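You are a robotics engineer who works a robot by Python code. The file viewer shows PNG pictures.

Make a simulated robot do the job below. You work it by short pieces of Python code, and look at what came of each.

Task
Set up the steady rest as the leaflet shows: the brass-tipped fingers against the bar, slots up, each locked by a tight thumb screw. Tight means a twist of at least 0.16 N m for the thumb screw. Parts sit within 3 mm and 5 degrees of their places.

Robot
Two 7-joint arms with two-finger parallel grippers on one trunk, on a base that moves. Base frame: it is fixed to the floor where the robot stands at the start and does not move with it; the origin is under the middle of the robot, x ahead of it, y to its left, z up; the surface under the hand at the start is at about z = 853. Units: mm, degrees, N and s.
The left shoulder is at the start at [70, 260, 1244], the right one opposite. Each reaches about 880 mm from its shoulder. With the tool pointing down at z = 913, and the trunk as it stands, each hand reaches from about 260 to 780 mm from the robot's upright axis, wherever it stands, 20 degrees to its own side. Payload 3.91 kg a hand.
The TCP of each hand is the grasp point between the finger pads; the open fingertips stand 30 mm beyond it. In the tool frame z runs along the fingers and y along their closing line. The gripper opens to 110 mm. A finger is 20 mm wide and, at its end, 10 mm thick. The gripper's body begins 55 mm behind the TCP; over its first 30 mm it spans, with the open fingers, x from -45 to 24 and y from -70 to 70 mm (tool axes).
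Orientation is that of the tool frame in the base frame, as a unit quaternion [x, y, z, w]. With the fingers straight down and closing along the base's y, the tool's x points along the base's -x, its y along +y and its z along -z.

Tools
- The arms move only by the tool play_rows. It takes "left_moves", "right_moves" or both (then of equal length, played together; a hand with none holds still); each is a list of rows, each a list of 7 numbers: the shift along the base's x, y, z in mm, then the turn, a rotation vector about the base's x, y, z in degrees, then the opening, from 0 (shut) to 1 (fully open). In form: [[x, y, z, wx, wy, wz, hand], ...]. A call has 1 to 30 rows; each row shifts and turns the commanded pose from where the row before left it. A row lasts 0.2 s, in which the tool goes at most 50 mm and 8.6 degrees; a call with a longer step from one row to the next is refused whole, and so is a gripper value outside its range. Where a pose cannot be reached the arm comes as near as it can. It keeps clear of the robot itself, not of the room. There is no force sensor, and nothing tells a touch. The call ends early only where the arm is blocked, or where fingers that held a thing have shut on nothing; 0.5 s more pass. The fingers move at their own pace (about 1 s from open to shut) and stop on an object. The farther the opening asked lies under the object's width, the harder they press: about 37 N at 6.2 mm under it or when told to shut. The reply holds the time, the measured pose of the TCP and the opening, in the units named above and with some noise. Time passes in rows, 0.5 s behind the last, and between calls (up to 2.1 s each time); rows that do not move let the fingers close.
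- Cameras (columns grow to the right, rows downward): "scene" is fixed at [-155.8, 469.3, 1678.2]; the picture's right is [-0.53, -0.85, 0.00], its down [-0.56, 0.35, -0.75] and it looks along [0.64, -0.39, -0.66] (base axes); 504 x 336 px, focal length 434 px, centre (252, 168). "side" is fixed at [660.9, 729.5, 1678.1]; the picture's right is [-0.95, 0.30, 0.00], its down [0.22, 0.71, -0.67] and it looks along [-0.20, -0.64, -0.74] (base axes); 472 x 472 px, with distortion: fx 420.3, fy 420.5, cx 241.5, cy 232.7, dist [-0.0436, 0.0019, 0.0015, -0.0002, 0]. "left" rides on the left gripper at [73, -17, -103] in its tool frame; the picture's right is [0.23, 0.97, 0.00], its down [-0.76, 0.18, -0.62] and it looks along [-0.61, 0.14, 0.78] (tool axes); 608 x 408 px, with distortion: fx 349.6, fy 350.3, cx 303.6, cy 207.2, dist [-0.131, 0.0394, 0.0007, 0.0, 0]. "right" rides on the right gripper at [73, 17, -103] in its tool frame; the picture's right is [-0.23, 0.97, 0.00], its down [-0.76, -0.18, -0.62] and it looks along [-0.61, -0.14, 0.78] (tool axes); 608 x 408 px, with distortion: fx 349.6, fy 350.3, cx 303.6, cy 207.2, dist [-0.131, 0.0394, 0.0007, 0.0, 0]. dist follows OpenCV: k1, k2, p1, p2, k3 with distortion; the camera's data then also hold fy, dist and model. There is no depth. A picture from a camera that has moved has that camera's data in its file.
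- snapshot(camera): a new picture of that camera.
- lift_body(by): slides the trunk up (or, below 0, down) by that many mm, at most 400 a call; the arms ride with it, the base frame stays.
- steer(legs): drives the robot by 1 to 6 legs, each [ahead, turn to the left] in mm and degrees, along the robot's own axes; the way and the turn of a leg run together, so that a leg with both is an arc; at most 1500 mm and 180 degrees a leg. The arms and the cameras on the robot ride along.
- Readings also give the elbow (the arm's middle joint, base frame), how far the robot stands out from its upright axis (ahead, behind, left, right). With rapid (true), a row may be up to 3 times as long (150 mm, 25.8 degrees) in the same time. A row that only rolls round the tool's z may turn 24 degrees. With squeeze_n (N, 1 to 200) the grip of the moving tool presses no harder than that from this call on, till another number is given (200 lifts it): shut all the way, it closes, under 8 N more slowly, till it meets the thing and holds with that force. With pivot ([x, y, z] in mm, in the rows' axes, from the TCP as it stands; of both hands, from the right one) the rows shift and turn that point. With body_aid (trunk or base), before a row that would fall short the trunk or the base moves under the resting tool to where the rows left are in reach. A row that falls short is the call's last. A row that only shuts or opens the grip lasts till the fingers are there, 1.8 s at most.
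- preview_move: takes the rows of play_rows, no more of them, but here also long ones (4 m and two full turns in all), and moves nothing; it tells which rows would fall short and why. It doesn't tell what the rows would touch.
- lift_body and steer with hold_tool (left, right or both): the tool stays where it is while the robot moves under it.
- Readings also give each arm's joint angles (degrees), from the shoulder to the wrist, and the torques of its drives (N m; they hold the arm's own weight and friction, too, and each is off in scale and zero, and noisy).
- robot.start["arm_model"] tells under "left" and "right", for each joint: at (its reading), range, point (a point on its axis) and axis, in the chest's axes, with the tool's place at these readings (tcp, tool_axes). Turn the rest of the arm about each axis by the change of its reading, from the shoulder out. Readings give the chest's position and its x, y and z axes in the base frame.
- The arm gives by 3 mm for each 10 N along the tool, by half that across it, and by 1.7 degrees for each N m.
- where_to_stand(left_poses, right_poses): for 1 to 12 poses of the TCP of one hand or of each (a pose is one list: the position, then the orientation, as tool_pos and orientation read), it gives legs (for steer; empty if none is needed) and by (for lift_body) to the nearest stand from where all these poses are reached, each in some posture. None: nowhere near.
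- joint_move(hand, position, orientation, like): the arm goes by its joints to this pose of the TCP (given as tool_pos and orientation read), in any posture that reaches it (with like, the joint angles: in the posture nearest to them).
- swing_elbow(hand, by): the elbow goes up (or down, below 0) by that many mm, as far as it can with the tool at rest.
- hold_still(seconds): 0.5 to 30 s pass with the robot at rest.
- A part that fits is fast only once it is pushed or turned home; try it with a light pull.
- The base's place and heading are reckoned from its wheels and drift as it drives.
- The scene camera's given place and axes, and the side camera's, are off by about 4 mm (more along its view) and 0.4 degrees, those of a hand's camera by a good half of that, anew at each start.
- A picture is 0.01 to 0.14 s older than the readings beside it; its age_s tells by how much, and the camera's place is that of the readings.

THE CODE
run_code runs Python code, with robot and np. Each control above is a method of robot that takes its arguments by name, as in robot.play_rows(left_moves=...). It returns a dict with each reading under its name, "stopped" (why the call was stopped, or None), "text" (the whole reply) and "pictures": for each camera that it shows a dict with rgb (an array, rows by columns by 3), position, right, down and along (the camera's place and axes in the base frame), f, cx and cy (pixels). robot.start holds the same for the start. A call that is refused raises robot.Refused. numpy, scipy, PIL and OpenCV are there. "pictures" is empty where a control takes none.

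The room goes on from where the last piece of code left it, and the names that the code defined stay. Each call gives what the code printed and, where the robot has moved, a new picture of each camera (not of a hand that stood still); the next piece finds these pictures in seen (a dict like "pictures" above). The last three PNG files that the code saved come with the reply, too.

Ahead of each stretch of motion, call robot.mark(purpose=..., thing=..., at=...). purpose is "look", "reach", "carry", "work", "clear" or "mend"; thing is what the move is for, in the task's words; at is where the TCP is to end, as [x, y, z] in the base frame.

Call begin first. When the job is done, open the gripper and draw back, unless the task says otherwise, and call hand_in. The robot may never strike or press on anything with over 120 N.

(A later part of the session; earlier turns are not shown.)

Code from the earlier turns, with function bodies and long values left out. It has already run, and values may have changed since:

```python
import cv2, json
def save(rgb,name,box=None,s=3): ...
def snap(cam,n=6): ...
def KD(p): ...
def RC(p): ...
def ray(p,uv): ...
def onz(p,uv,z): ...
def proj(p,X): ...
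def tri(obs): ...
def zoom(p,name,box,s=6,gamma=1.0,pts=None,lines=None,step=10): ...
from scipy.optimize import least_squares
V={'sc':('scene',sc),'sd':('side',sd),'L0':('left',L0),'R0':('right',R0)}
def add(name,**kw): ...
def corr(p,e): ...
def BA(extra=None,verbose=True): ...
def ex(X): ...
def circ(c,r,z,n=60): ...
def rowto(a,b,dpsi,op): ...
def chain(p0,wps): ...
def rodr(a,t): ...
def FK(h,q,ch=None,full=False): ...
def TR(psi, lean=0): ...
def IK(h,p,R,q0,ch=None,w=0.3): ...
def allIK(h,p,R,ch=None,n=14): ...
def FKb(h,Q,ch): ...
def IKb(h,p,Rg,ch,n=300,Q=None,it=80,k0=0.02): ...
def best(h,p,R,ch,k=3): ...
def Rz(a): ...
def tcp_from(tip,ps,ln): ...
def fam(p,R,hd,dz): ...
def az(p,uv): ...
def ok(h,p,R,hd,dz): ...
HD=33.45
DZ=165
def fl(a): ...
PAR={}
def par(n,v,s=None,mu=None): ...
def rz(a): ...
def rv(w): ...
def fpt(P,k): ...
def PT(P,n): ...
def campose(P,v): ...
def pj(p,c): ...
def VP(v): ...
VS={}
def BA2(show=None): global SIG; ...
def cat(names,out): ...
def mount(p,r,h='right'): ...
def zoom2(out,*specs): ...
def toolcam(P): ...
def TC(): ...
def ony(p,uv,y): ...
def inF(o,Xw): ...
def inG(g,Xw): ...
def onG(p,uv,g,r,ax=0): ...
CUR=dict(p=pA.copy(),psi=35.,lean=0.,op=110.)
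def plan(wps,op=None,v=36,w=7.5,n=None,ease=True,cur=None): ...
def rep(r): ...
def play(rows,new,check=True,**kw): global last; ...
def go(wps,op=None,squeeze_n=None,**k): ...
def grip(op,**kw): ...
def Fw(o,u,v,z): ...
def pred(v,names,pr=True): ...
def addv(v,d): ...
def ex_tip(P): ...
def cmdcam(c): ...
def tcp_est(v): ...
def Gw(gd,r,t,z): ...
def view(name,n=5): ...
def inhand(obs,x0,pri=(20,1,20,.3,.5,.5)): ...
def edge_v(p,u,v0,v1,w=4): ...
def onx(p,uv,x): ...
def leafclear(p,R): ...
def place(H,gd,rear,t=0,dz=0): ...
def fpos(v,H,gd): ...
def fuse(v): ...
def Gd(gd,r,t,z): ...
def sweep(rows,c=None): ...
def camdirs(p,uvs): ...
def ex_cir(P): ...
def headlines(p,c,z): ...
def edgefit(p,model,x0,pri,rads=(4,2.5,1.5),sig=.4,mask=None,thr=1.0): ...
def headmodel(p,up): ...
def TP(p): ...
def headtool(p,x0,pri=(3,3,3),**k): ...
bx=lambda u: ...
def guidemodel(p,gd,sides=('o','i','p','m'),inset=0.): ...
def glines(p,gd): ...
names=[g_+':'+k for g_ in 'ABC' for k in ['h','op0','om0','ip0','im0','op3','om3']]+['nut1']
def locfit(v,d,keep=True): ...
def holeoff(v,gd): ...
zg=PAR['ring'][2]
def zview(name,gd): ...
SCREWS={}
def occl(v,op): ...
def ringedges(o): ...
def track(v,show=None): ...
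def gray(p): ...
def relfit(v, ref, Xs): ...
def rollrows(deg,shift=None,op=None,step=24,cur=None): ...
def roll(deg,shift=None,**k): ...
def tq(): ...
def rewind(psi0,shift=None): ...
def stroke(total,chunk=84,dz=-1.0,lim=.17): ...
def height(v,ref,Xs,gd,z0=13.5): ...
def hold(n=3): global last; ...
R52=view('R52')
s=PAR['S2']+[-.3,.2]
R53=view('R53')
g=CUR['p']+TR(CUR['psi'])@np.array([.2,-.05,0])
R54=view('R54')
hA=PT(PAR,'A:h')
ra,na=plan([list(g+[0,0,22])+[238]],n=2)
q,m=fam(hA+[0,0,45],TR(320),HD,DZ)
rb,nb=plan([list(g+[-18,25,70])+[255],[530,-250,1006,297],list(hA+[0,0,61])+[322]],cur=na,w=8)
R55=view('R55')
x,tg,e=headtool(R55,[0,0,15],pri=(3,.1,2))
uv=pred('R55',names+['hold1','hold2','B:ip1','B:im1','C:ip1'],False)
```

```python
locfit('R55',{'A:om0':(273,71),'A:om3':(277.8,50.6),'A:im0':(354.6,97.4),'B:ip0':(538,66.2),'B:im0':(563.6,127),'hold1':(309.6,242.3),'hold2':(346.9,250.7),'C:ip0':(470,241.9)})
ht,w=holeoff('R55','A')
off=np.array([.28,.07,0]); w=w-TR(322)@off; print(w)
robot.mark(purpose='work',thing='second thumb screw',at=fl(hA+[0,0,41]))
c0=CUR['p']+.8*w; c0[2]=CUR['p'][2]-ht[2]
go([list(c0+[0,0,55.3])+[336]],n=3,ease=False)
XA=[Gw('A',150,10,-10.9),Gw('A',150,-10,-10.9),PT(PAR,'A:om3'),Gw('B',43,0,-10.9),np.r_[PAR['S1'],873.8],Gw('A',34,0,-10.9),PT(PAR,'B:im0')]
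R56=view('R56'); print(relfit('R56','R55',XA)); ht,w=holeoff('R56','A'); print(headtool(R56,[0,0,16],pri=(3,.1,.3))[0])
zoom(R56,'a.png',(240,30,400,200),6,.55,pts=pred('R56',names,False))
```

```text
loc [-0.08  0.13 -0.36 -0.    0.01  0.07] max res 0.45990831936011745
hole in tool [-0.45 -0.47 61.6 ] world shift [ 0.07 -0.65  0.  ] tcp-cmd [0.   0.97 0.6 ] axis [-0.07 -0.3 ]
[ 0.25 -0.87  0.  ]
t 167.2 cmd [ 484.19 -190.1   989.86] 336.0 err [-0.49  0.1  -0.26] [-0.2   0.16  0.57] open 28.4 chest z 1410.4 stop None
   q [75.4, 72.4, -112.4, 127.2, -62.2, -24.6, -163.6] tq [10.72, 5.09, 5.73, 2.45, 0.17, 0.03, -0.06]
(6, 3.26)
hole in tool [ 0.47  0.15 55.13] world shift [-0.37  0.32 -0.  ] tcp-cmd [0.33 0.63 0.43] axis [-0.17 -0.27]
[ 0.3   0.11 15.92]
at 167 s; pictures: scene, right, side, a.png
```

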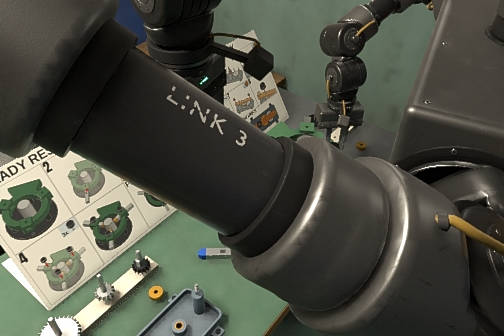

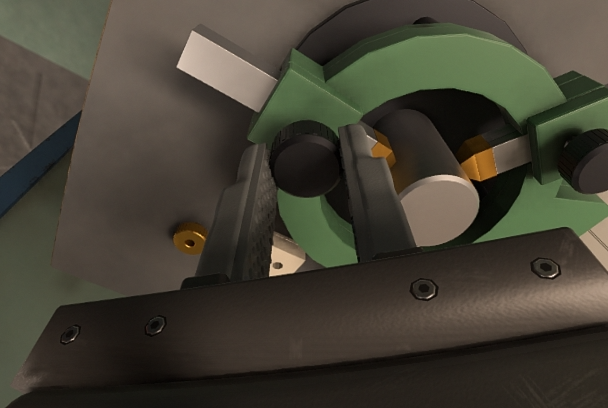

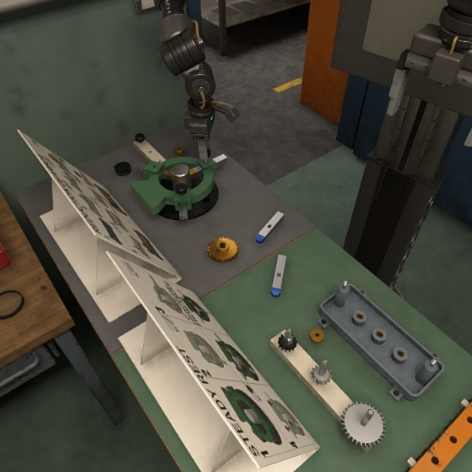

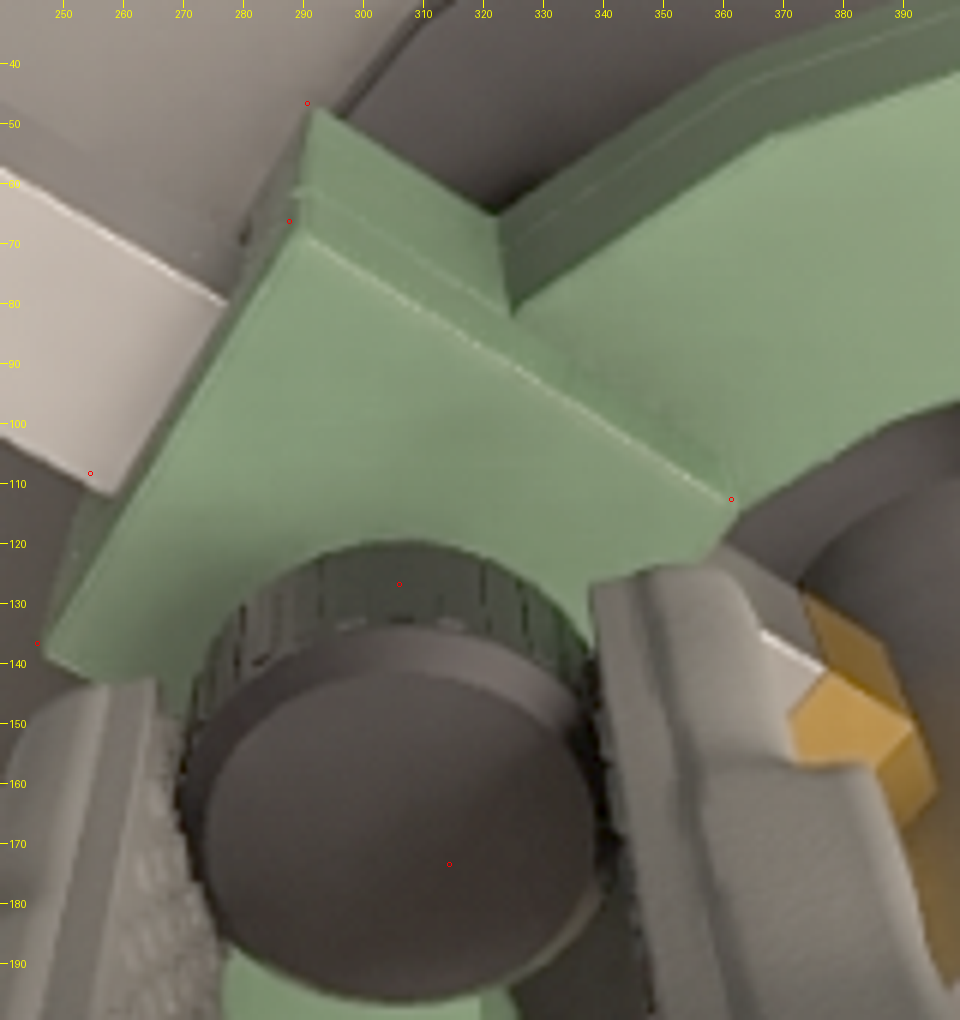

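```python
XA=[Gw('A',150,10,-10.9),Gw('A',150,-10,-10.9),PT(PAR,'A:om3'),Gw('B',43,0,-10.9),PT(PAR,'A:om0'),PT(PAR,'B:im0'),PT(PAR,'B:ip0')]
print(relfit('R56','R55',XA)); ht,w=holeoff('R56','A')
w=w-TR(336)@off; print(w)
assert np.linalg.norm(w)<1.3
c0=CUR['p']+.7*w; c0[2]=CUR['p'][2]-ht[2]
go([list(c0+[0,0,51.5])+[336]],n=2)
R57=view('R57'); print(relfit('R57','R56',XA+[PAR['nut1']])); ht,w=holeoff('R57','A'); print(headtool(R57,[0,0,16],pri=(3,.1,.3))[0])
if ht[2]<52.4:
    go([list(c0+[0,0,45.5])+[336]],n=3,ease=False)
    R58=view('R58'); height('R58','R56',XA+[PAR['nut1']],'A',16)
```

```text
(6, 3.3)
hole in tool [ 0.5   0.17 55.06] world shift [-0.39  0.35 -0.  ] tcp-cmd [0.29 0.64 0.36] axis [-0.11 -0.3 ]
[-0.16  0.18 -0.  ]
t 168.0 cmd [ 484.07 -189.98  986.3 ] 336.0 err [-0.37  0.78  0.3 ] [-0.22  0.05  0.46] open 28.4 chest z 1410.4 stop None
   q [74.8, 72.2, -112.5, 126.7, -61.7, -25.0, -163.9] tq [10.01, 4.58, 4.52, 2.68, 0.3, 0.2, -0.01]
(8, 0.23)
hole in tool [ 0.5   0.08 51.44] world shift [-0.43  0.27 -0.  ] tcp-cmd [0.44 0.56 0.3 ] axis [-0.1  -0.29]
[ 0.29  0.11 15.93]
t 169.0 cmd [ 484.07 -189.98  980.3 ] 336.0 err [-0.17 -0.62  3.  ] [-0.11  0.02  0.46] open 28.4 chest z 1409.2 stop None
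   q [74.2, 72.0, -112.6, 125.9, -60.8, -25.2, -164.7] tq [9.06, 4.93, 4.44, 1.87, 0.51, 0.48, -0.05]
hole in tool [ 0.78 -0.16 47.75] world shift [-0.78  0.16 -0.  ] tcp-cmd [0.7  0.63 2.61] axis [-0.01 -0.26]
R58 (8, 1.62) [ 0.47  0.14 15.81] HEAD TOP 31.94
at 169 s; pictures: scene, right, side
```

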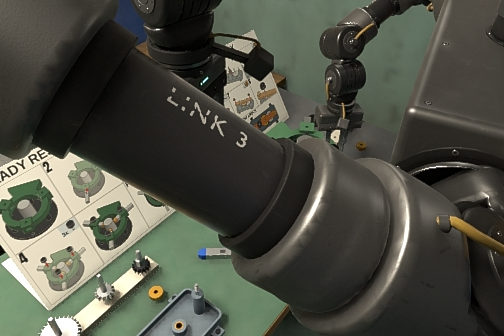

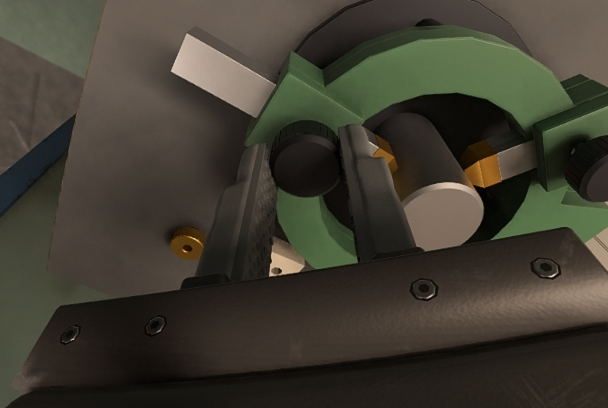

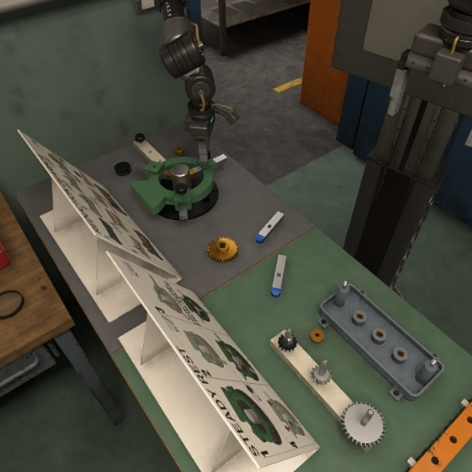

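```python
def relfit(v,ref,Xs):
    PAR.pop('v'+v,None); q=VP(v); qr=VP(ref); U=[];XX=[]
    g=(255*(q['rgb']/255.)**.6).astype(np.float32); gr=(255*(qr['rgb']/255.)**.6).astype(np.float32)
    for Xp in Xs:
        def patch(cam,img,h):
            a=np.arange(-h,h+.01,.25); xx,yy=np.meshgrid(a,a); uv=proj(cam,np.c_[Xp[0]+xx.ravel(),Xp[1]+yy.ravel(),np.full(xx.size,Xp[2])]).reshape(len(a),len(a),2).astype(np.float32)
            return cv2.remap(img,uv[...,0],uv[...,1],cv2.INTER_CUBIC,borderMode=cv2.BORDER_REPLICATE)
        s=cv2.matchTemplate(patch(q,g,9),patch(qr,gr,6),cv2.TM_CCOEFF_NORMED); j,i=np.unravel_index(s.argmax(),s.shape)
        if s.max()<.8 or min(i,j)==0 or max(i,j)==len(s)-1: continue
        sub=lambda a,b,c:.5*(a-c)/(a-2*b+c)
        dx=(i+sub(*s[j,i-1:i+2])-12)*.25; dy=(j+sub(*s[j-1:j+2,i])-12)*.25
        U.append(proj(q,Xp+[dx,dy,0])[0]);XX.append(Xp)
    XX=np.array(XX);U=np.array(U);P=dict(PAR)
    while True:
        def f(e):
            P['v'+v]=e; o,R=campose(P,v); return np.r_[((pj(V[v][1],(XX-o)@R.T)-U)/.3).ravel(),e/np.array([.8,.8,.8,.07,.07,.07])]
        s=least_squares(f,np.zeros(6)); r_=np.linalg.norm(s.fun[:-6].reshape(-1,2),axis=1)*.3
        if r_.max()<.5 or len(XX)<=3: break
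        k=np.arange(len(XX))!=r_.argmax(); XX=XX[k];U=U[k]
    par('v'+v,s.x,VS[v],mu=np.zeros(6)); return len(XX),round(float(r_.max()),2)
XA2=XA+[PAR['nut1']]
print(relfit('R56','R55',XA)); height('R58','R56',XA2,'A',16)
roll(-332,[-.3,0,0]); print('torque',tq())
R59=view('R59')
rewind(336,[0,0,-.3])
R60=view('R60'); height('R60','R58',XA2,'A',14.5)
```

```text
(3, 0.17)
hole in tool [ 0.41  0.23 48.23] world shift [-0.29  0.37 -0.  ] tcp-cmd [0.16 0.37 3.1 ] axis [ 0.05 -0.2 ]
R58 (7, 0.18) [ 0.48  0.15 15.77] HEAD TOP 32.47
t 172.4 cmd [ 483.77 -189.98  980.3 ] 4.0 err [-0.17  0.38  1.7 ] [-0.11 -0.12  0.36] open 28.4 chest z 1408.6 stop None
   q [69.8, 72.5, -107.1, 126.1, -62.6, -25.6, 167.3] tq [8.46, 6.94, 4.25, 2.24, -0.07, 0.38, -0.02]
torque 0.038292682926829275
t 172.9 cmd [ 483.77 -189.98  980.3 ] 4.0 err [-0.07 -1.12 -0.2 ] [-0.11 -0.    0.01] open 36.7 chest z 1408.7 stop None
   q [69.6, 72.6, -107.1, 126.0, -62.4, -25.7, 167.3] tq [9.86, 6.89, 4.8, 1.96, 0.28, 0.09, -0.08]
t 176.4 cmd [ 483.77 -189.98  980.  ] 336.0 err [-0.07 -0.92 -0.4 ] [ 0.09 -0.14  0.46] open 36.7 chest z 1408.8 stop None
   q [74.2, 72.2, -113.4, 125.9, -59.8, -25.6, -165.3] tq [10.03, 5.02, 5.12, 2.03, 0.13, 0.21, -0.06]
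hole in tool [ 0.5   1.04 45.11] world shift [-0.05  1.15  0.  ] tcp-cmd [ 0.09 -0.65  0.26] axis [0.22 0.09]
R60 (8, 0.3) [ 0.49  0.99 13.89] HEAD TOP 31.22
at 176 s; pictures: scene, right, side
```

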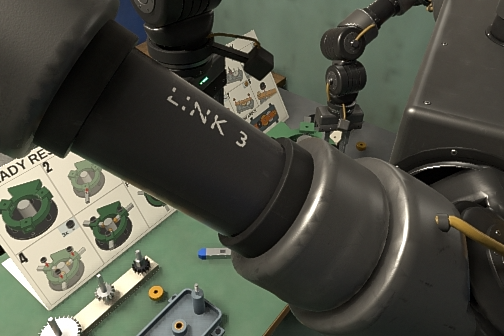

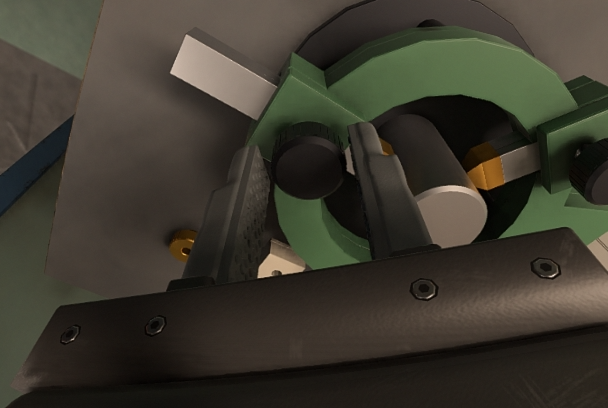

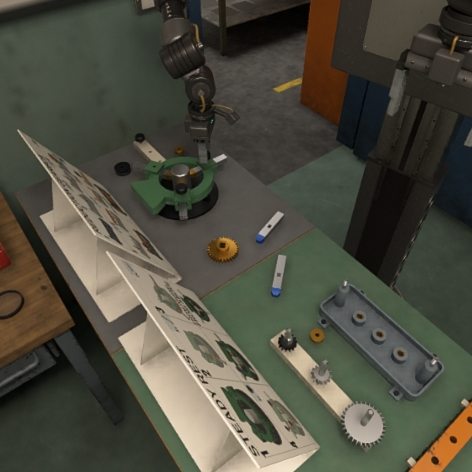

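```python
NV=61; ref='R60'; sh=np.array([0,.5,-1.1])
for k in range(3):
    grip(0)
    roll(-332,sh); t_=tq(); print('torque',round(t_,2))
    if t_>.2: break
    rewind(336)
    v=f'R{NV}'; NV+=1; view(v); hh_=height(v,ref,XA2,'A',14)
    sh=np.array([0,0,-1.15])
```

```text
t 177.0 cmd [ 483.77 -189.98  980.  ] 336.0 err [ 0.93  0.28 -0.8 ] [ 0.22 -0.05  0.46] open 28.5 chest z 1409.3 stop None
   q [74.2, 72.2, -113.4, 125.9, -59.6, -25.6, -165.4] tq [9.94, 5.74, 4.43, 1.9, -0.24, 0.18, -0.05]
t 180.5 cmd [ 483.77 -189.48  978.9 ] 4.0 err [ 0.83 -1.42 -0.7 ] [0.23 0.01 0.24] open 28.5 chest z 1409.2 stop None
   q [69.2, 72.5, -107.1, 125.7, -61.7, -25.9, 166.8] tq [10.02, 5.73, 5.28, 3.11, 0.3, 0.41, -0.05]
torque 0.01
t 181.3 cmd [ 483.77 -189.48  978.9 ] 4.0 err [0.03 0.58 0.2 ] [0.23 0.01 0.24] open 36.8 chest z 1409.2 stop None
   q [69.3, 72.5, -107.1, 125.8, -61.8, -25.8, 166.9] tq [10.8, 6.78, 4.67, 1.8, 0.24, 0.13, -0.07]
t 184.6 cmd [ 483.77 -189.48  978.9 ] 336.0 err [ 0.53  1.68 -0.4 ] [-0.02 -0.11  0.23] open 36.8 chest z 1407.8 stop None
   q [75.9, 71.6, -115.5, 125.9, -59.2, -25.6, -164.7] tq [10.83, 5.36, 5.29, 2.22, 0.09, 0.26, 0.03]
hole in tool [ 0.25 -0.12 44.14] world shift [-0.28 -0.01 -0.  ] tcp-cmd [0.23 0.16 0.4 ] axis [ 0.34 -0.1 ]
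R61 (7, 0.28) [ 0.22 -0.22 14.08] HEAD TOP 30.05
t 185.2 cmd [ 483.77 -189.48  978.9 ] 336.0 err [ 0.43  1.38 -0.3 ] [-0.02 -0.11  0.23] open 28.8 chest z 1407.8 stop None
   q [75.8, 71.6, -115.5, 125.9, -59.3, -25.6, -164.7] tq [11.16, 4.72, 4.87, 2.19, 0.42, 0.1, -0.01]
t 188.7 cmd [ 483.77 -189.48  977.75] 4.0 err [-0.77  0.98  0.65] [ 0.12 -0.23  0.36] open 28.8 chest z 1408.3 stop None
   q [69.0, 72.3, -107.0, 125.6, -62.0, -26.1, 167.0] tq [9.11, 5.59, 5.39, 3.04, 0.44, 0.71, 0.03]
torque 0.09
t 189.8 cmd [ 483.77 -189.48  977.75] 4.0 err [-2.97  0.28 -0.45] [ 0.01 -0.23  0.47] open 36.7 chest z 1408.3 stop None
   q [68.8, 72.4, -106.9, 125.7, -61.8, -26.2, 166.7] tq [10.51, 6.79, 5.29, 1.97, 0.17, 0.12, -0.14]
t 193.1 cmd [ 483.77 -189.48  977.75] 336.0 err [ 0.53 -0.62  0.05] [-0.16 -0.2   0.46] open 36.7 chest z 1408.4 stop None
   q [74.2, 71.7, -113.8, 125.6, -59.4, -25.9, -165.2] tq [10.59, 4.7, 5.4, 1.61, 0.21, 0.27, -0.01]
hole in tool [ 0.43 -0.15 43.25] world shift [-0.46  0.03 -0.  ] tcp-cmd [0.49 0.05 0.66] axis [ 0.25 -0.  ]
R62 (8, 0.42) [ 0.29 -0.27 14.44] HEAD TOP 28.81
t 193.8 cmd [ 483.77 -189.48  977.75] 336.0 err [ 0.03 -0.82 -0.15] [-0.14 -0.09  0.46] open 28.9 chest z 1408.4 stop None
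   q [74.2, 71.6, -113.8, 125.7, -59.5, -25.9, -165.1] tq [10.35, 5.97, 5.17, 1.5, 0.32, 0.12, -0.09]
t 197.2 cmd [ 483.77 -189.48  976.6 ] 4.0 err [ 0.33 -0.52  0.5 ] [ 0.01 -0.23  0.13] open 28.9 chest z 1408.1 stop None
   q [68.0, 72.3, -105.9, 125.6, -62.2, -26.3, 166.9] tq [8.87, 6.54, 5.01, 3.27, 0.67, 0.7, 0.01]
torque 0.07
t 198.1 cmd [ 483.77 -189.48  976.6 ] 4.0 err [-0.27 -0.12  1.2 ] [ 0.01 -0.23  0.13] open 36.9 chest z 1408.0 stop None
   q [68.1, 72.4, -105.8, 125.6, -62.3, -26.2, 167.0] tq [10.67, 6.96, 4.88, 1.85, 0.21, 0.11, -0.09]
t 201.4 cmd [ 483.77 -189.48  976.6 ] 336.0 err [-0.87 -0.32  0.1 ] [ 0.06 -0.25  0.23] open 36.9 chest z 1407.6 stop None
   q [74.0, 72.0, -113.6, 125.6, -59.3, -25.9, -165.3] tq [10.86, 5.68, 5.37, 2.01, 0.09, 0.22, -0.09]
hole in tool [ 0.79  0.41 42.26] world shift [-0.56  0.69 -0.  ] tcp-cmd [ 0.53 -0.71  0.83] axis [0.34 0.12]
R63 (8, 0.27) [ 0.65  0.43 14.52] HEAD TOP 27.75
at 201 s; pictures: scene, side
```

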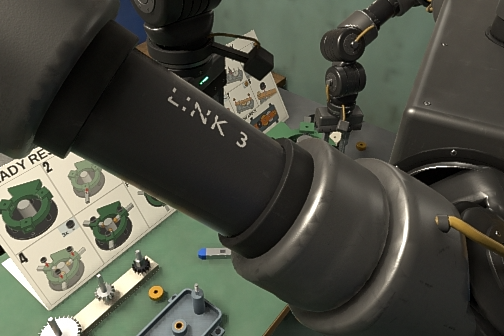

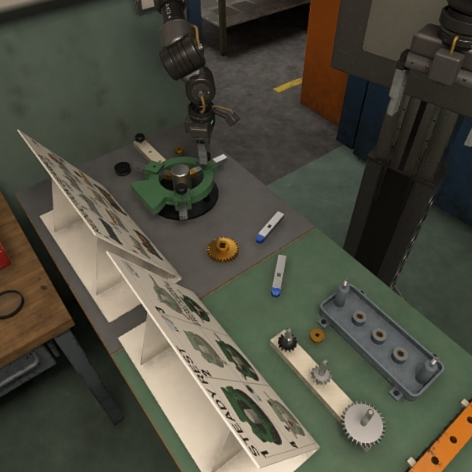

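```python
def chunks(cs,sh):
    for i,a in enumerate(cs):
        roll(-a,sh if i==0 else None); print('      torque',round(tq(),2))
        if tq()>.2: return True
    return False
grip(0)
tight=chunks([128,108,96],[-.1,.1,-.9])
if not tight:
    rewind(336)
    view('R64'); height('R64',ref,XA2,'A',14)
    grip(0)
    tight=chunks([104,48,48,48,48],[0,0,-.5])
R65=view('R65'); print(tight)
```

```text
t 201.9 cmd [ 483.77 -189.48  976.6 ] 336.0 err [-0.57 -0.12  0.1 ] [ 0.06 -0.25  0.35] open 28.7 chest z 1407.7 stop None
   q [74.0, 72.0, -113.6, 125.6, -59.3, -25.9, -165.4] tq [10.48, 5.5, 4.46, 2.07, 0.16, 0.17, -0.09]
t 203.6 cmd [ 483.67 -189.38  975.7 ] 208.0 err [0.73 0.48 0.4 ] [-0.22 -0.06  1.18] open 29.2 chest z 1408.1 stop None
   q [71.8, 71.7, -110.7, 125.2, -60.7, -25.7, -38.0] tq [9.12, 6.03, 4.65, 2.58, 0.68, 0.44, 0.41]
      torque 0.47
True
at 204 s; pictures: scene, right, side
```

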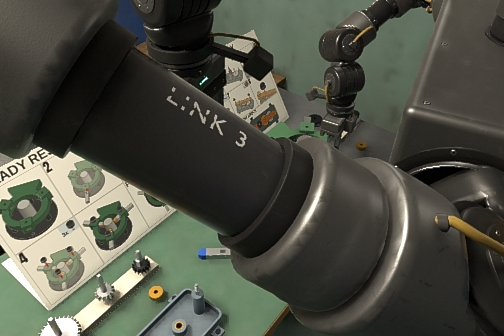

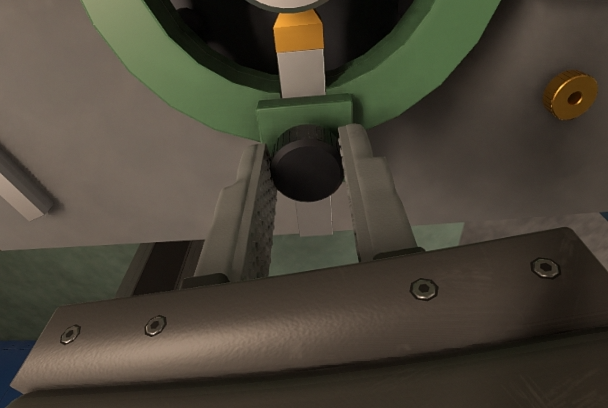

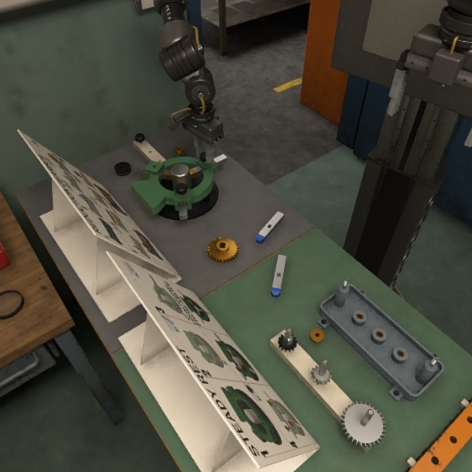

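```python
SCREWS['A']=27
robot.mark(purpose='clear',thing='second thumb screw',at=fl(CUR['p']+[0,0,25]))
grip(40)
R66=view('R66')
s=PAR['S3']+[-.3,.2]; robot.mark(purpose='reach',thing='third thumb screw',at=fl([s[0],s[1],916]))
ra,na=plan([list(CUR['p']+[0,0,25])+[CUR['psi']+2,0]],n=2)
rb,nb=plan([[530,-256,1000,218],[622,-390,972,234],[s[0],s[1],942,238]],cur=na,w=8)
play(ra+rb,nb)
R67=view('R67'); x,tg,e=headtool(R67,[0,0,41]); print(x,e,len(tg))
zoom(R67,'a.png',(240,80,380,200),5,.5,pts=tg)
hC=PT(PAR,'C:h'); print(fam(hC+[0,0,45],TR(305),HD,DZ))
```

```text
t 204.3 cmd [ 483.67 -189.38  975.7 ] 208.0 err [ 1.23  0.28 -0.1 ] [-0.22 -0.06  0.24] open 39.7 chest z 1408.1 stop None
   q [71.5, 71.6, -110.7, 125.1, -60.5, -25.9, -36.9] tq [10.73, 5.56, 5.2, 1.81, 0.09, 0.14, -0.04]
t 207.3 cmd [ 644.64 -422.13  942.  ] 238.0 err [-0.74 -1.17  1.5 ] [-0.11  0.2   0.15] open 39.7 chest z 1409.1 stop None
   q [69.9, 81.2, -116.0, 73.3, -44.8, 8.9, -118.1] tq [9.41, 9.09, 4.97, -1.82, 0.28, -0.02, -0.02]
[ 1.67  0.44 41.25] 0.11121850607589655 61
(array([  78.09,   69.87, -109.53,   97.44,  -59.94,   -7.83, -155.36]), np.float64(24.05603576675899))
at 207 s; pictures: scene, right, side, a.png
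```

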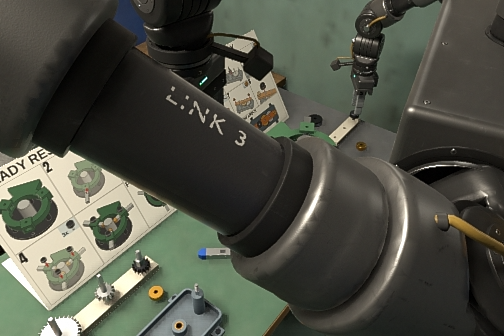

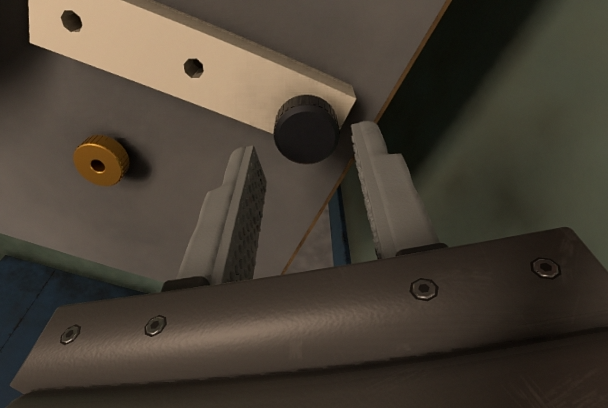

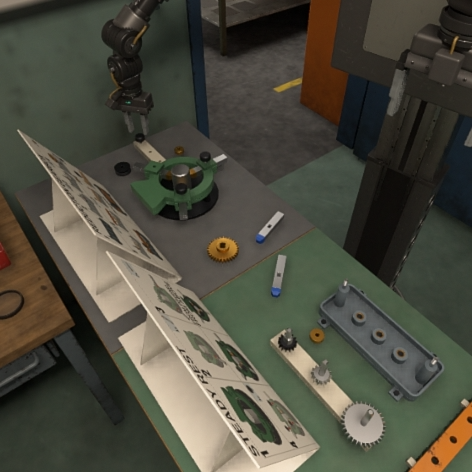

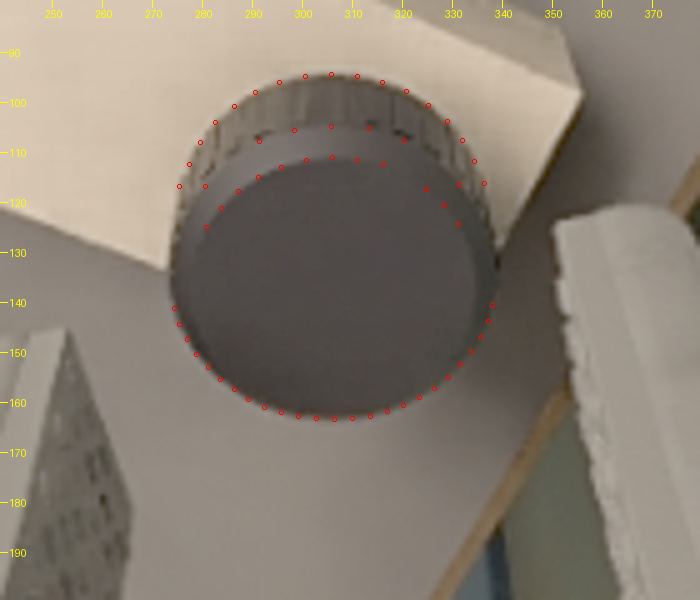

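```python
g=CUR['p']+TR(CUR['psi'])@np.array([1.2,.3,0]); g[2]=915.6
go([list(g)+[238]],v=15)
grip(0)
R68=view('R68'); x,tg,e=headtool(R68,[0,0,15],pri=(3,.1,2)); print(x,e)
robot.mark(purpose='carry',thing='third thumb screw',at=fl(hC+[0,0,46]))
ra,na=plan([list(g+[0,0,22])+[238]],n=2)
rb,nb=plan([list(g+[-3,30,70])+[253],[631,-280,1006,290],list(hC+[0,0,61])+[311]],cur=na,w=8)
play(ra+rb,nb)
R69=view('R69'); x,tg,e=headtool(R69,[0,0,15],pri=(3,.1,2)); print(x,e)
uv=pred('R69',names+['hold1','hold2','pul'])
zoom(R69,'a.png',(230,30,400,200),8,.55,pts=uv)
```

```text
t 208.2 cmd [ 645.53 -421.28  915.6 ] 238.0 err [-0.33 -0.82 -1.1 ] [-0.11  0.2  -0.  ] open 39.7 chest z 1409.1 stop None
   q [65.2, 77.9, -116.8, 69.6, -39.6, 10.8, -116.4] tq [9.13, 11.45, 4.3, -2.0, 0.25, 0.03, -0.01]
t 208.7 cmd [ 645.53 -421.28  915.6 ] 238.0 err [-0.73 -0.82 -1.1 ] [-0.11  0.2  -0.  ] open 28.7 chest z 1409.1 stop None
   q [65.1, 77.8, -116.8, 69.6, -39.6, 10.8, -116.4] tq [10.28, 10.13, 4.41, -2.95, 0.05, 0.09, -0.13]
[-0.35 -0.03 14.45] 0.22743587767774742
t 211.8 cmd [ 624.04 -211.59  996.16] 311.0 err [0.36 0.59 2.24] [-0.3  -0.11  0.33] open 28.7 chest z 1407.9 stop None
   q [83.3, 70.4, -112.9, 99.8, -61.5, -7.1, -159.9] tq [13.51, 3.77, 6.34, -0.01, 0.2, 0.05, -0.12]
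[-0.35  0.   14.46] 0.20312617238183153
{'C:h': (305.1, 122.8), 'C:op0': (357.1, 145.4), 'C:om0': (286.7, 170.4), 'C:ip0': (330.5, 74.5), 'C:im0': (252.8, 106.5), 'C:op3': (350.0, 117.1), 'C:om3': (289.0, 139.9), 'nut1': (125.6, 187.5), 'hold1': (196.2, 155.1), 'hold2': (243.9, 159.8), 'pul': (336.3, 236.2)}
at 212 s; pictures: scene, right, side, a.png
```

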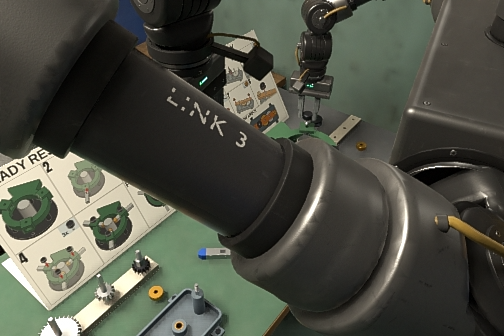

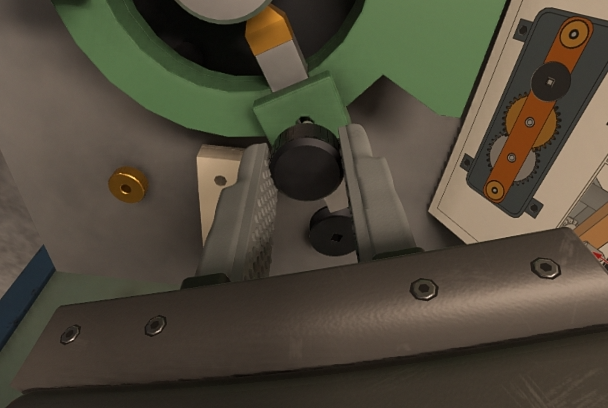

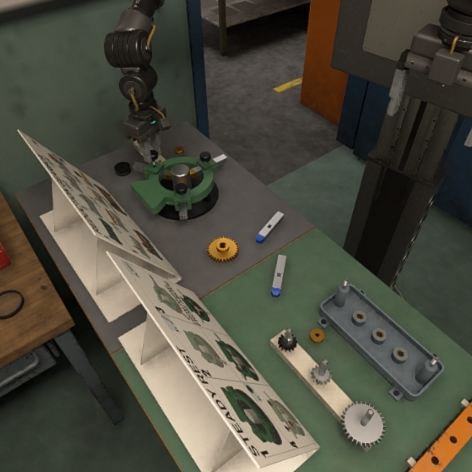

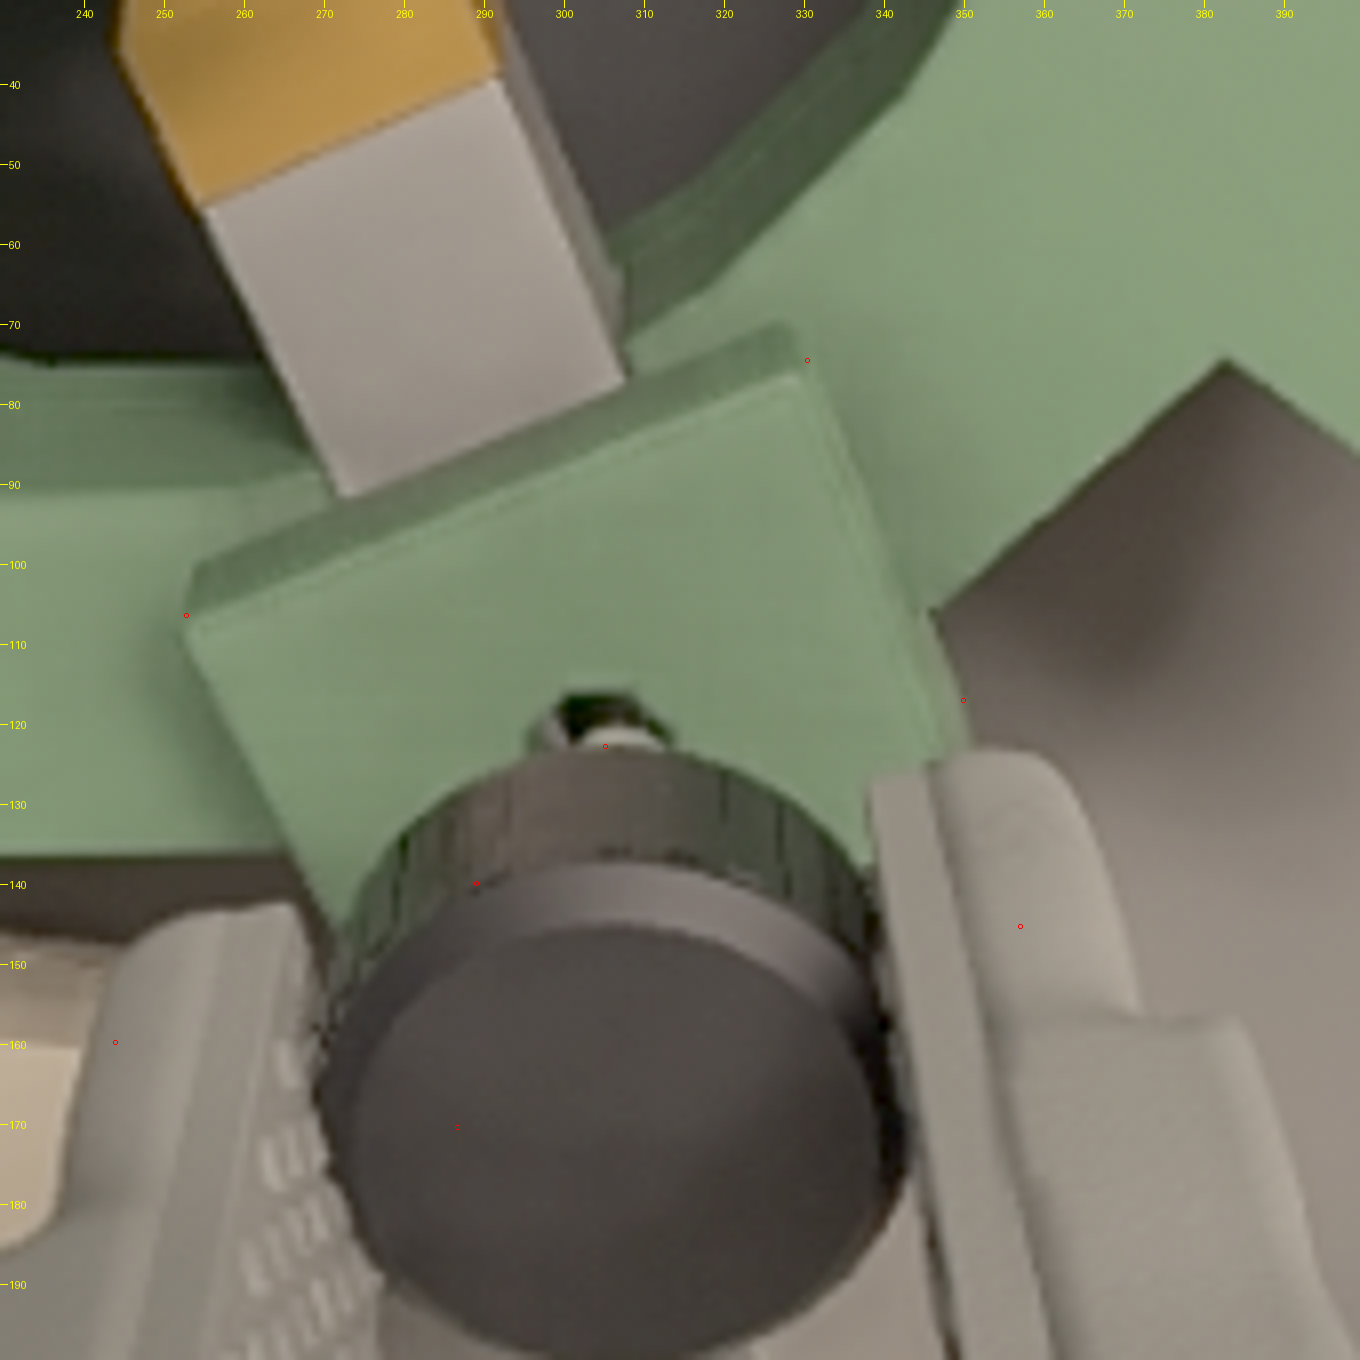

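```python
zoom2('a.png',(R69,(110,172,142,204),11,.6,dict(pts=uv,step=5)),(R69,(185,140,217,172),11,.6,dict(pts=uv,step=5)),(R69,(320,220,352,252),11,.45,dict(pts=uv,step=5)),(R69,(290,105,322,137),11,.5,dict(step=5)))
```

```text
at 212 s; pictures: a.png
```

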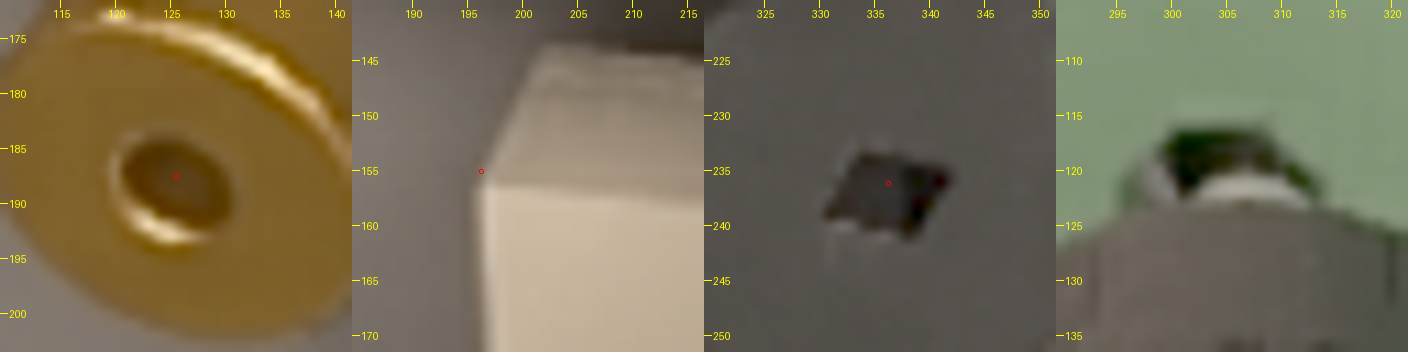

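```python
locfit('R69',{'C:ip0':(330,75.3),'C:im0':(252,107.5),'nut1':(125,188.7),'hold1':(195.8,156.2),'pul':(336.1,237.2)})
ht,w=holeoff('R69','C')
off=np.array([-.25,.2,0]); w=w-TR(311)@off; print(w)
robot.mark(purpose='work',thing='third thumb screw',at=fl(hC+[0,0,40]))
c0=CUR['p']+.85*w; c0[2]=CUR['p'][2]-ht[2]
go([list(c0+[0,0,54.2])+[313]],n=3,ease=False)
XC=[PAR['nut1'],PAR['hold1'],PAR['pul'],Gw('C',43,10,-10.9),Gw('C',43,-10,-10.9),PT(PAR,'C:im0'),PT(PAR,'C:ip0'),onz(VP('R69'),(382.7,74),zg-9.6)]
R70=view('R70'); print(relfit('R70','R69',XC)); ht,w=holeoff('R70','C'); print(headtool(R70,[0,0,14.5],pri=(3,.1,.3))[0])
w=w-TR(313)@off; print(w); assert np.linalg.norm(w)<1.3
c0=CUR['p']+.7*w; c0[2]=CUR['p'][2]-ht[2]
go([list(c0+[0,0,50])+[313]],n=2)
R71=view('R71'); print(relfit('R71','R70',XC)); ht,w=holeoff('R71','C')
if ht[2]<51:
    go([list(c0+[0,0,44.2])+[313]],n=3,ease=False)
    R72=view('R72'); height('R72','R70',XC,'C',14.5)
```

```text
loc [ 0.18  0.17 -0.71  0.06  0.01 -0.03] max res 0.19562645633210707
hole in tool [-1.02 -0.89 62.23] world shift [ 0.01 -1.35  0.  ] tcp-cmd [-0.09  1.56  1.23] axis [ 0.07 -0.19]
[-0.3 -1.3  0. ]
t 212.8 cmd [ 623.78 -212.69  988.13] 313.0 err [ 0.02  0.69 -0.83] [-0.26 -0.01  0.08] open 28.7 chest z 1407.9 stop None
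   q [82.0, 70.2, -113.3, 98.8, -59.9, -7.3, -162.4] tq [13.38, 4.39, 6.59, -0.35, 0.3, 0.09, -0.17]
(8, 0.25)
hole in tool [ 0.63  0.89 52.75] world shift [ 0.22  1.07 -0.  ] tcp-cmd [ 0.02  0.21 -0.22] axis [ 0.02 -0.2 ]
[-0.34  0.03 14.5 ]
[-0.1   1.12 -0.  ]
t 213.5 cmd [ 623.71 -211.91  985.38] 313.0 err [-0.11 -0.79  1.02] [-0.26 -0.01 -0.03] open 28.7 chest z 1407.9 stop None
   q [81.7, 70.0, -113.4, 98.6, -59.6, -7.3, -162.4] tq [13.61, 2.72, 6.56, 0.2, 0.3, 0.2, -0.12]
(8, 0.25)
hole in tool [ 0.31  0.94 50.61] world shift [ 0.47  0.87 -0.  ] tcp-cmd [-0.15 -0.46  0.39] axis [ 0.  -0.1]
t 214.5 cmd [ 623.71 -211.91  979.58] 313.0 err [-0.91  0.21  0.62] [-0.26 -0.01 -0.03] open 28.7 chest z 1407.9 stop None
   q [81.0, 69.5, -113.4, 97.9, -58.8, -7.3, -162.6] tq [13.13, 3.43, 5.93, 0.26, 0.06, 0.37, -0.02]
hole in tool [ 0.12  0.27 45.99] world shift [ 0.11  0.27 -0.  ] tcp-cmd [0.23 0.18 1.57] axis [-0.02 -0.16]
R72 (8, 0.15) [-0.34  0.08 14.66] HEAD TOP 31.32
at 215 s; pictures: scene, right, side
```

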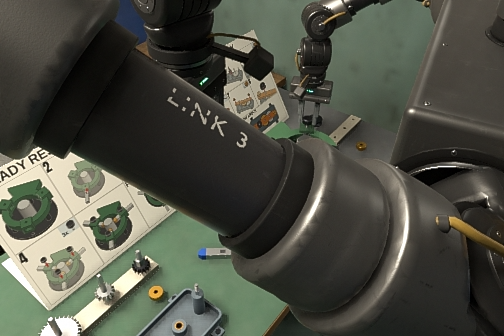

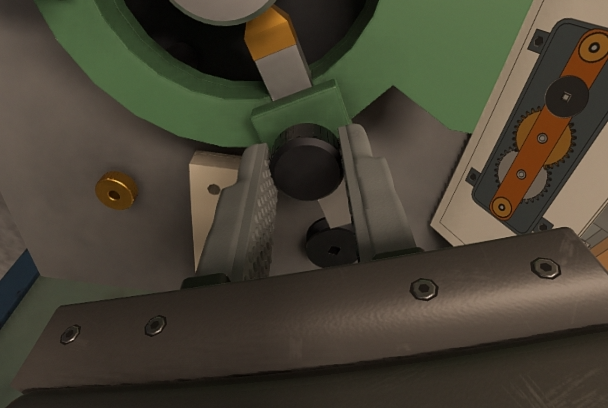

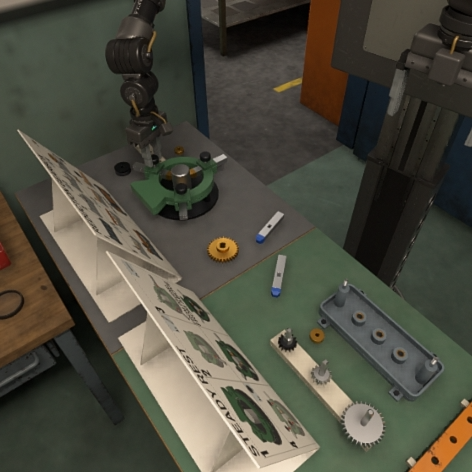

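```python
print(min(leafclear(CUR['p'],TR(a)) for a in range(0,360,15)))
NV=73; ref='R72'; prev=31.32; okk=True
for k in range(4):
    if k: grip(0)
    roll(-332,np.array([0,.1,-.9]) if k==0 else np.array([0,0,-1.1])); t_=tq(); print('torque',round(t_,2))
    if t_>.2: break
    rewind(313)
    v=f'R{NV}'; NV+=1; view(v); hh_=height(v,ref,XC,'C',13.5)
    if prev-hh_<.7: print('not sinking'); break
    prev=hh_
```

```text
122.88664085460526
t 218.0 cmd [ 623.71 -211.81  978.68] -19.0 err [0.49 0.41 0.52] [-0.24 -0.08  0.47] open 28.6 chest z 1408.1 stop None
   q [62.9, 70.6, -87.8, 96.6, -67.6, -11.5, 165.5] tq [11.54, 7.93, 5.97, 1.72, 0.15, 0.71, 0.04]
torque 0.1
t 218.7 cmd [ 623.71 -211.81  978.68] -19.0 err [-0.01  1.41 -0.68] [-0.24 -0.08  0.47] open 36.7 chest z 1408.1 stop None
   q [62.6, 70.6, -87.8, 96.6, -67.4, -11.6, 165.6] tq [13.27, 9.6, 6.83, 0.66, 0.21, 0.16, -0.12]
t 222.0 cmd [ 623.71 -211.81  978.68] 313.0 err [-0.21  0.51 -0.88] [0.   0.   0.48] open 36.7 chest z 1406.8 stop None
   q [82.2, 69.4, -115.5, 98.0, -57.8, -7.2, -162.8] tq [13.9, 4.23, 6.34, -0.24, 0.25, 0.26, -0.05]
hole in tool [ 0.31  0.41 43.41] world shift [ 0.09  0.5  -0.  ] tcp-cmd [ 0.2  -0.17 -0.11] axis [ 0.05 -0.16]
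R73 (8, 0.27) [-0.12  0.26 13.09] HEAD TOP 30.32
t 222.8 cmd [ 623.71 -211.81  978.68] 313.0 err [ 0.09  0.31 -1.18] [-0.05 -0.11  0.33] open 28.6 chest z 1406.8 stop None
   q [82.2, 69.4, -115.5, 97.9, -57.8, -7.1, -162.8] tq [13.82, 3.45, 6.02, -0.26, 0.12, 0.19, -0.05]
t 226.3 cmd [ 623.71 -211.81  977.58] -19.0 err [ 0.99 -0.49  0.12] [-0.02 -0.11  0.24] open 28.6 chest z 1408.6 stop None
   q [60.4, 70.6, -84.9, 96.2, -67.9, -12.0, 165.1] tq [12.14, 10.09, 6.33, 1.56, -0.37, 0.58, -0.01]
torque 0.05
t 227.1 cmd [ 623.71 -211.81  977.58] -19.0 err [-0.41  1.41 -0.58] [0.   0.   0.24] open 36.5 chest z 1408.6 stop None
   q [60.4, 70.6, -84.9, 96.4, -68.0, -12.0, 165.3] tq [12.4, 10.2, 7.02, 1.05, 0.22, 0.08, -0.07]
t 230.5 cmd [ 623.71 -211.81  977.58] 313.0 err [-0.41  1.61 -0.28] [-0.15 -0.06  0.08] open 36.5 chest z 1411.2 stop None
   q [78.4, 69.4, -111.1, 97.3, -58.8, -8.0, -163.3] tq [12.99, 4.46, 6.39, -0.21, 0.22, 0.22, -0.03]
hole in tool [-0.49  0.43 42.98] world shift [ 0.66 -0.06  0.  ] tcp-cmd [-0.38  0.43  0.56] axis [ 0.07 -0.19]
R74 (8, 0.24) [-1.    0.29 13.93] HEAD TOP 29.05
t 231.1 cmd [ 623.71 -211.81  977.58] 313.0 err [-0.21  1.71 -0.58] [-0.11  0.05  0.23] open 28.8 chest z 1411.2 stop None
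   q [78.4, 69.4, -111.1, 97.2, -58.8, -8.0, -163.4] tq [13.61, 4.34, 6.45, 0.02, 0.16, 0.11, -0.07]
t 234.6 cmd [ 623.71 -211.81  976.48] -19.0 err [-2.41 -0.39 -0.88] [0.   0.   0.13] open 28.8 chest z 1408.0 stop None
   q [62.0, 70.6, -87.2, 96.3, -67.2, -11.7, 165.5] tq [13.03, 8.78, 6.16, 0.65, 0.08, 0.29, -0.07]
torque -0.01
t 235.4 cmd [ 623.71 -211.81  976.48] -19.0 err [-2.21 -0.59 -1.08] [0.   0.   0.13] open 36.8 chest z 1408.0 stop None
   q [62.0, 70.5, -87.2, 96.3, -67.2, -11.6, 165.5] tq [12.84, 8.66, 6.61, 0.49, 0.19, 0.17, -0.05]
t 238.7 cmd [ 623.71 -211.81  976.48] 313.0 err [-0.81 -1.79  0.82] [-0.15 -0.06  0.33] open 36.8 chest z 1406.6 stop None
   q [81.6, 69.4, -114.9, 97.9, -57.9, -7.4, -162.8] tq [12.79, 4.21, 6.22, -0.21, 0.31, 0.16, -0.07]
hole in tool [ 0.62  0.89 41.95] world shift [ 0.23  1.06 -0.  ] tcp-cmd [-0.01 -0.72  0.64] axis [ 0.15 -0.17]
R75 (8, 0.23) [ 0.22  0.68 13.89] HEAD TOP 28.06
t 239.5 cmd [ 623.71 -211.81  976.48] 313.0 err [ 0.19  0.61 -0.38] [-0.09 -0.21  0.33] open 28.6 chest z 1406.6 stop None
   q [81.5, 69.5, -114.8, 98.0, -57.8, -7.5, -162.7] tq [12.38, 4.02, 5.22, 0.13, -0.49, 0.36, -0.1]
t 243.0 cmd [ 623.71 -211.81  975.38] -19.0 err [-0.81 -0.09  0.22] [ 0.09 -0.13  0.36] open 28.6 chest z 1408.9 stop None
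   q [60.4, 70.5, -85.3, 96.0, -67.5, -11.9, 164.8] tq [12.56, 9.41, 7.03, 0.65, 0.13, 0.01, 0.03]
torque 0.09
t 243.5 cmd [ 623.71 -211.81  975.38] -19.0 err [-0.51 -0.39 -0.08] [-0.02 -0.11  0.24] open 36.7 chest z 1408.9 stop None
   q [60.4, 70.5, -85.3, 96.0, -67.4, -11.9, 164.9] tq [12.58, 9.29, 6.54, 0.11, 0.15, 0.23, -0.13]
t 246.9 cmd [ 623.71 -211.81  975.38] 313.0 err [-1.01  0.11  0.32] [ 0.06 -0.15  0.48] open 36.7 chest z 1408.8 stop None
   q [79.1, 69.6, -112.0, 97.6, -58.2, -8.0, -163.5] tq [13.7, 4.98, 6.0, -0.1, 0.24, 0.16, -0.06]
hole in tool [-0.16  0.27 40.62] world shift [0.31 0.07 0.  ] tcp-cmd [-0.18  0.11  0.4 ] axis [0.27 0.05]
R76 (8, 0.2) [-0.65  0.2  13.97] HEAD TOP 26.65
at 247 s; pictures: scene, right, side
```

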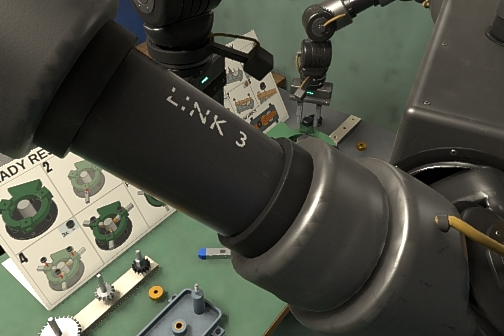

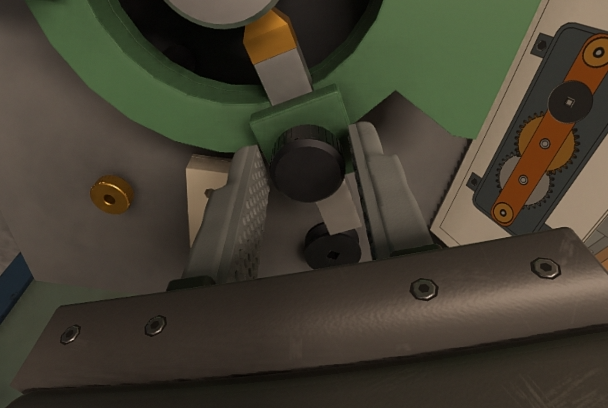

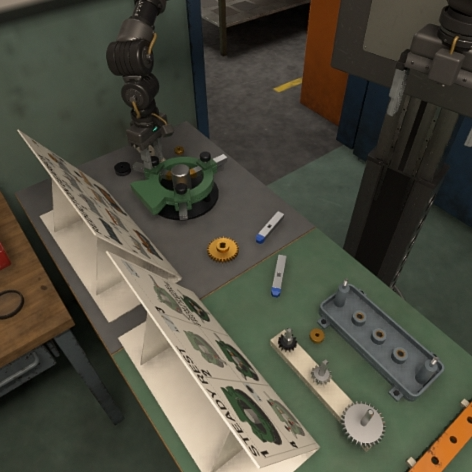

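```python
grip(0)
tight=chunks([122,24,24,48,48],[0,0,-.4])
hold(1)
R77=view('R77'); print(tight)
```

```text
t 247.7 cmd [ 623.71 -211.81  975.38] 313.0 err [-2.21  0.91 -0.78] [ 0.12 -0.3   0.59] open 28.6 chest z 1408.8 stop None
   q [79.0, 69.7, -112.0, 97.7, -58.1, -8.0, -163.5] tq [12.49, 5.34, 5.47, -0.06, -0.41, 0.17, 0.0]
t 249.4 cmd [ 623.71 -211.81  974.98] 191.0 err [-0.71 -1.19  0.32] [ 0.13 -0.1   1.17] open 28.6 chest z 1408.7 stop None
   q [72.4, 70.4, -102.4, 97.0, -61.6, -9.2, -43.8] tq [12.67, 7.81, 6.1, 0.21, -0.52, 0.26, 0.48]
      torque 0.54
hold [(np.float64(0.47), -43.8, 28.8)]
True
at 250 s; pictures: scene, right, side
```

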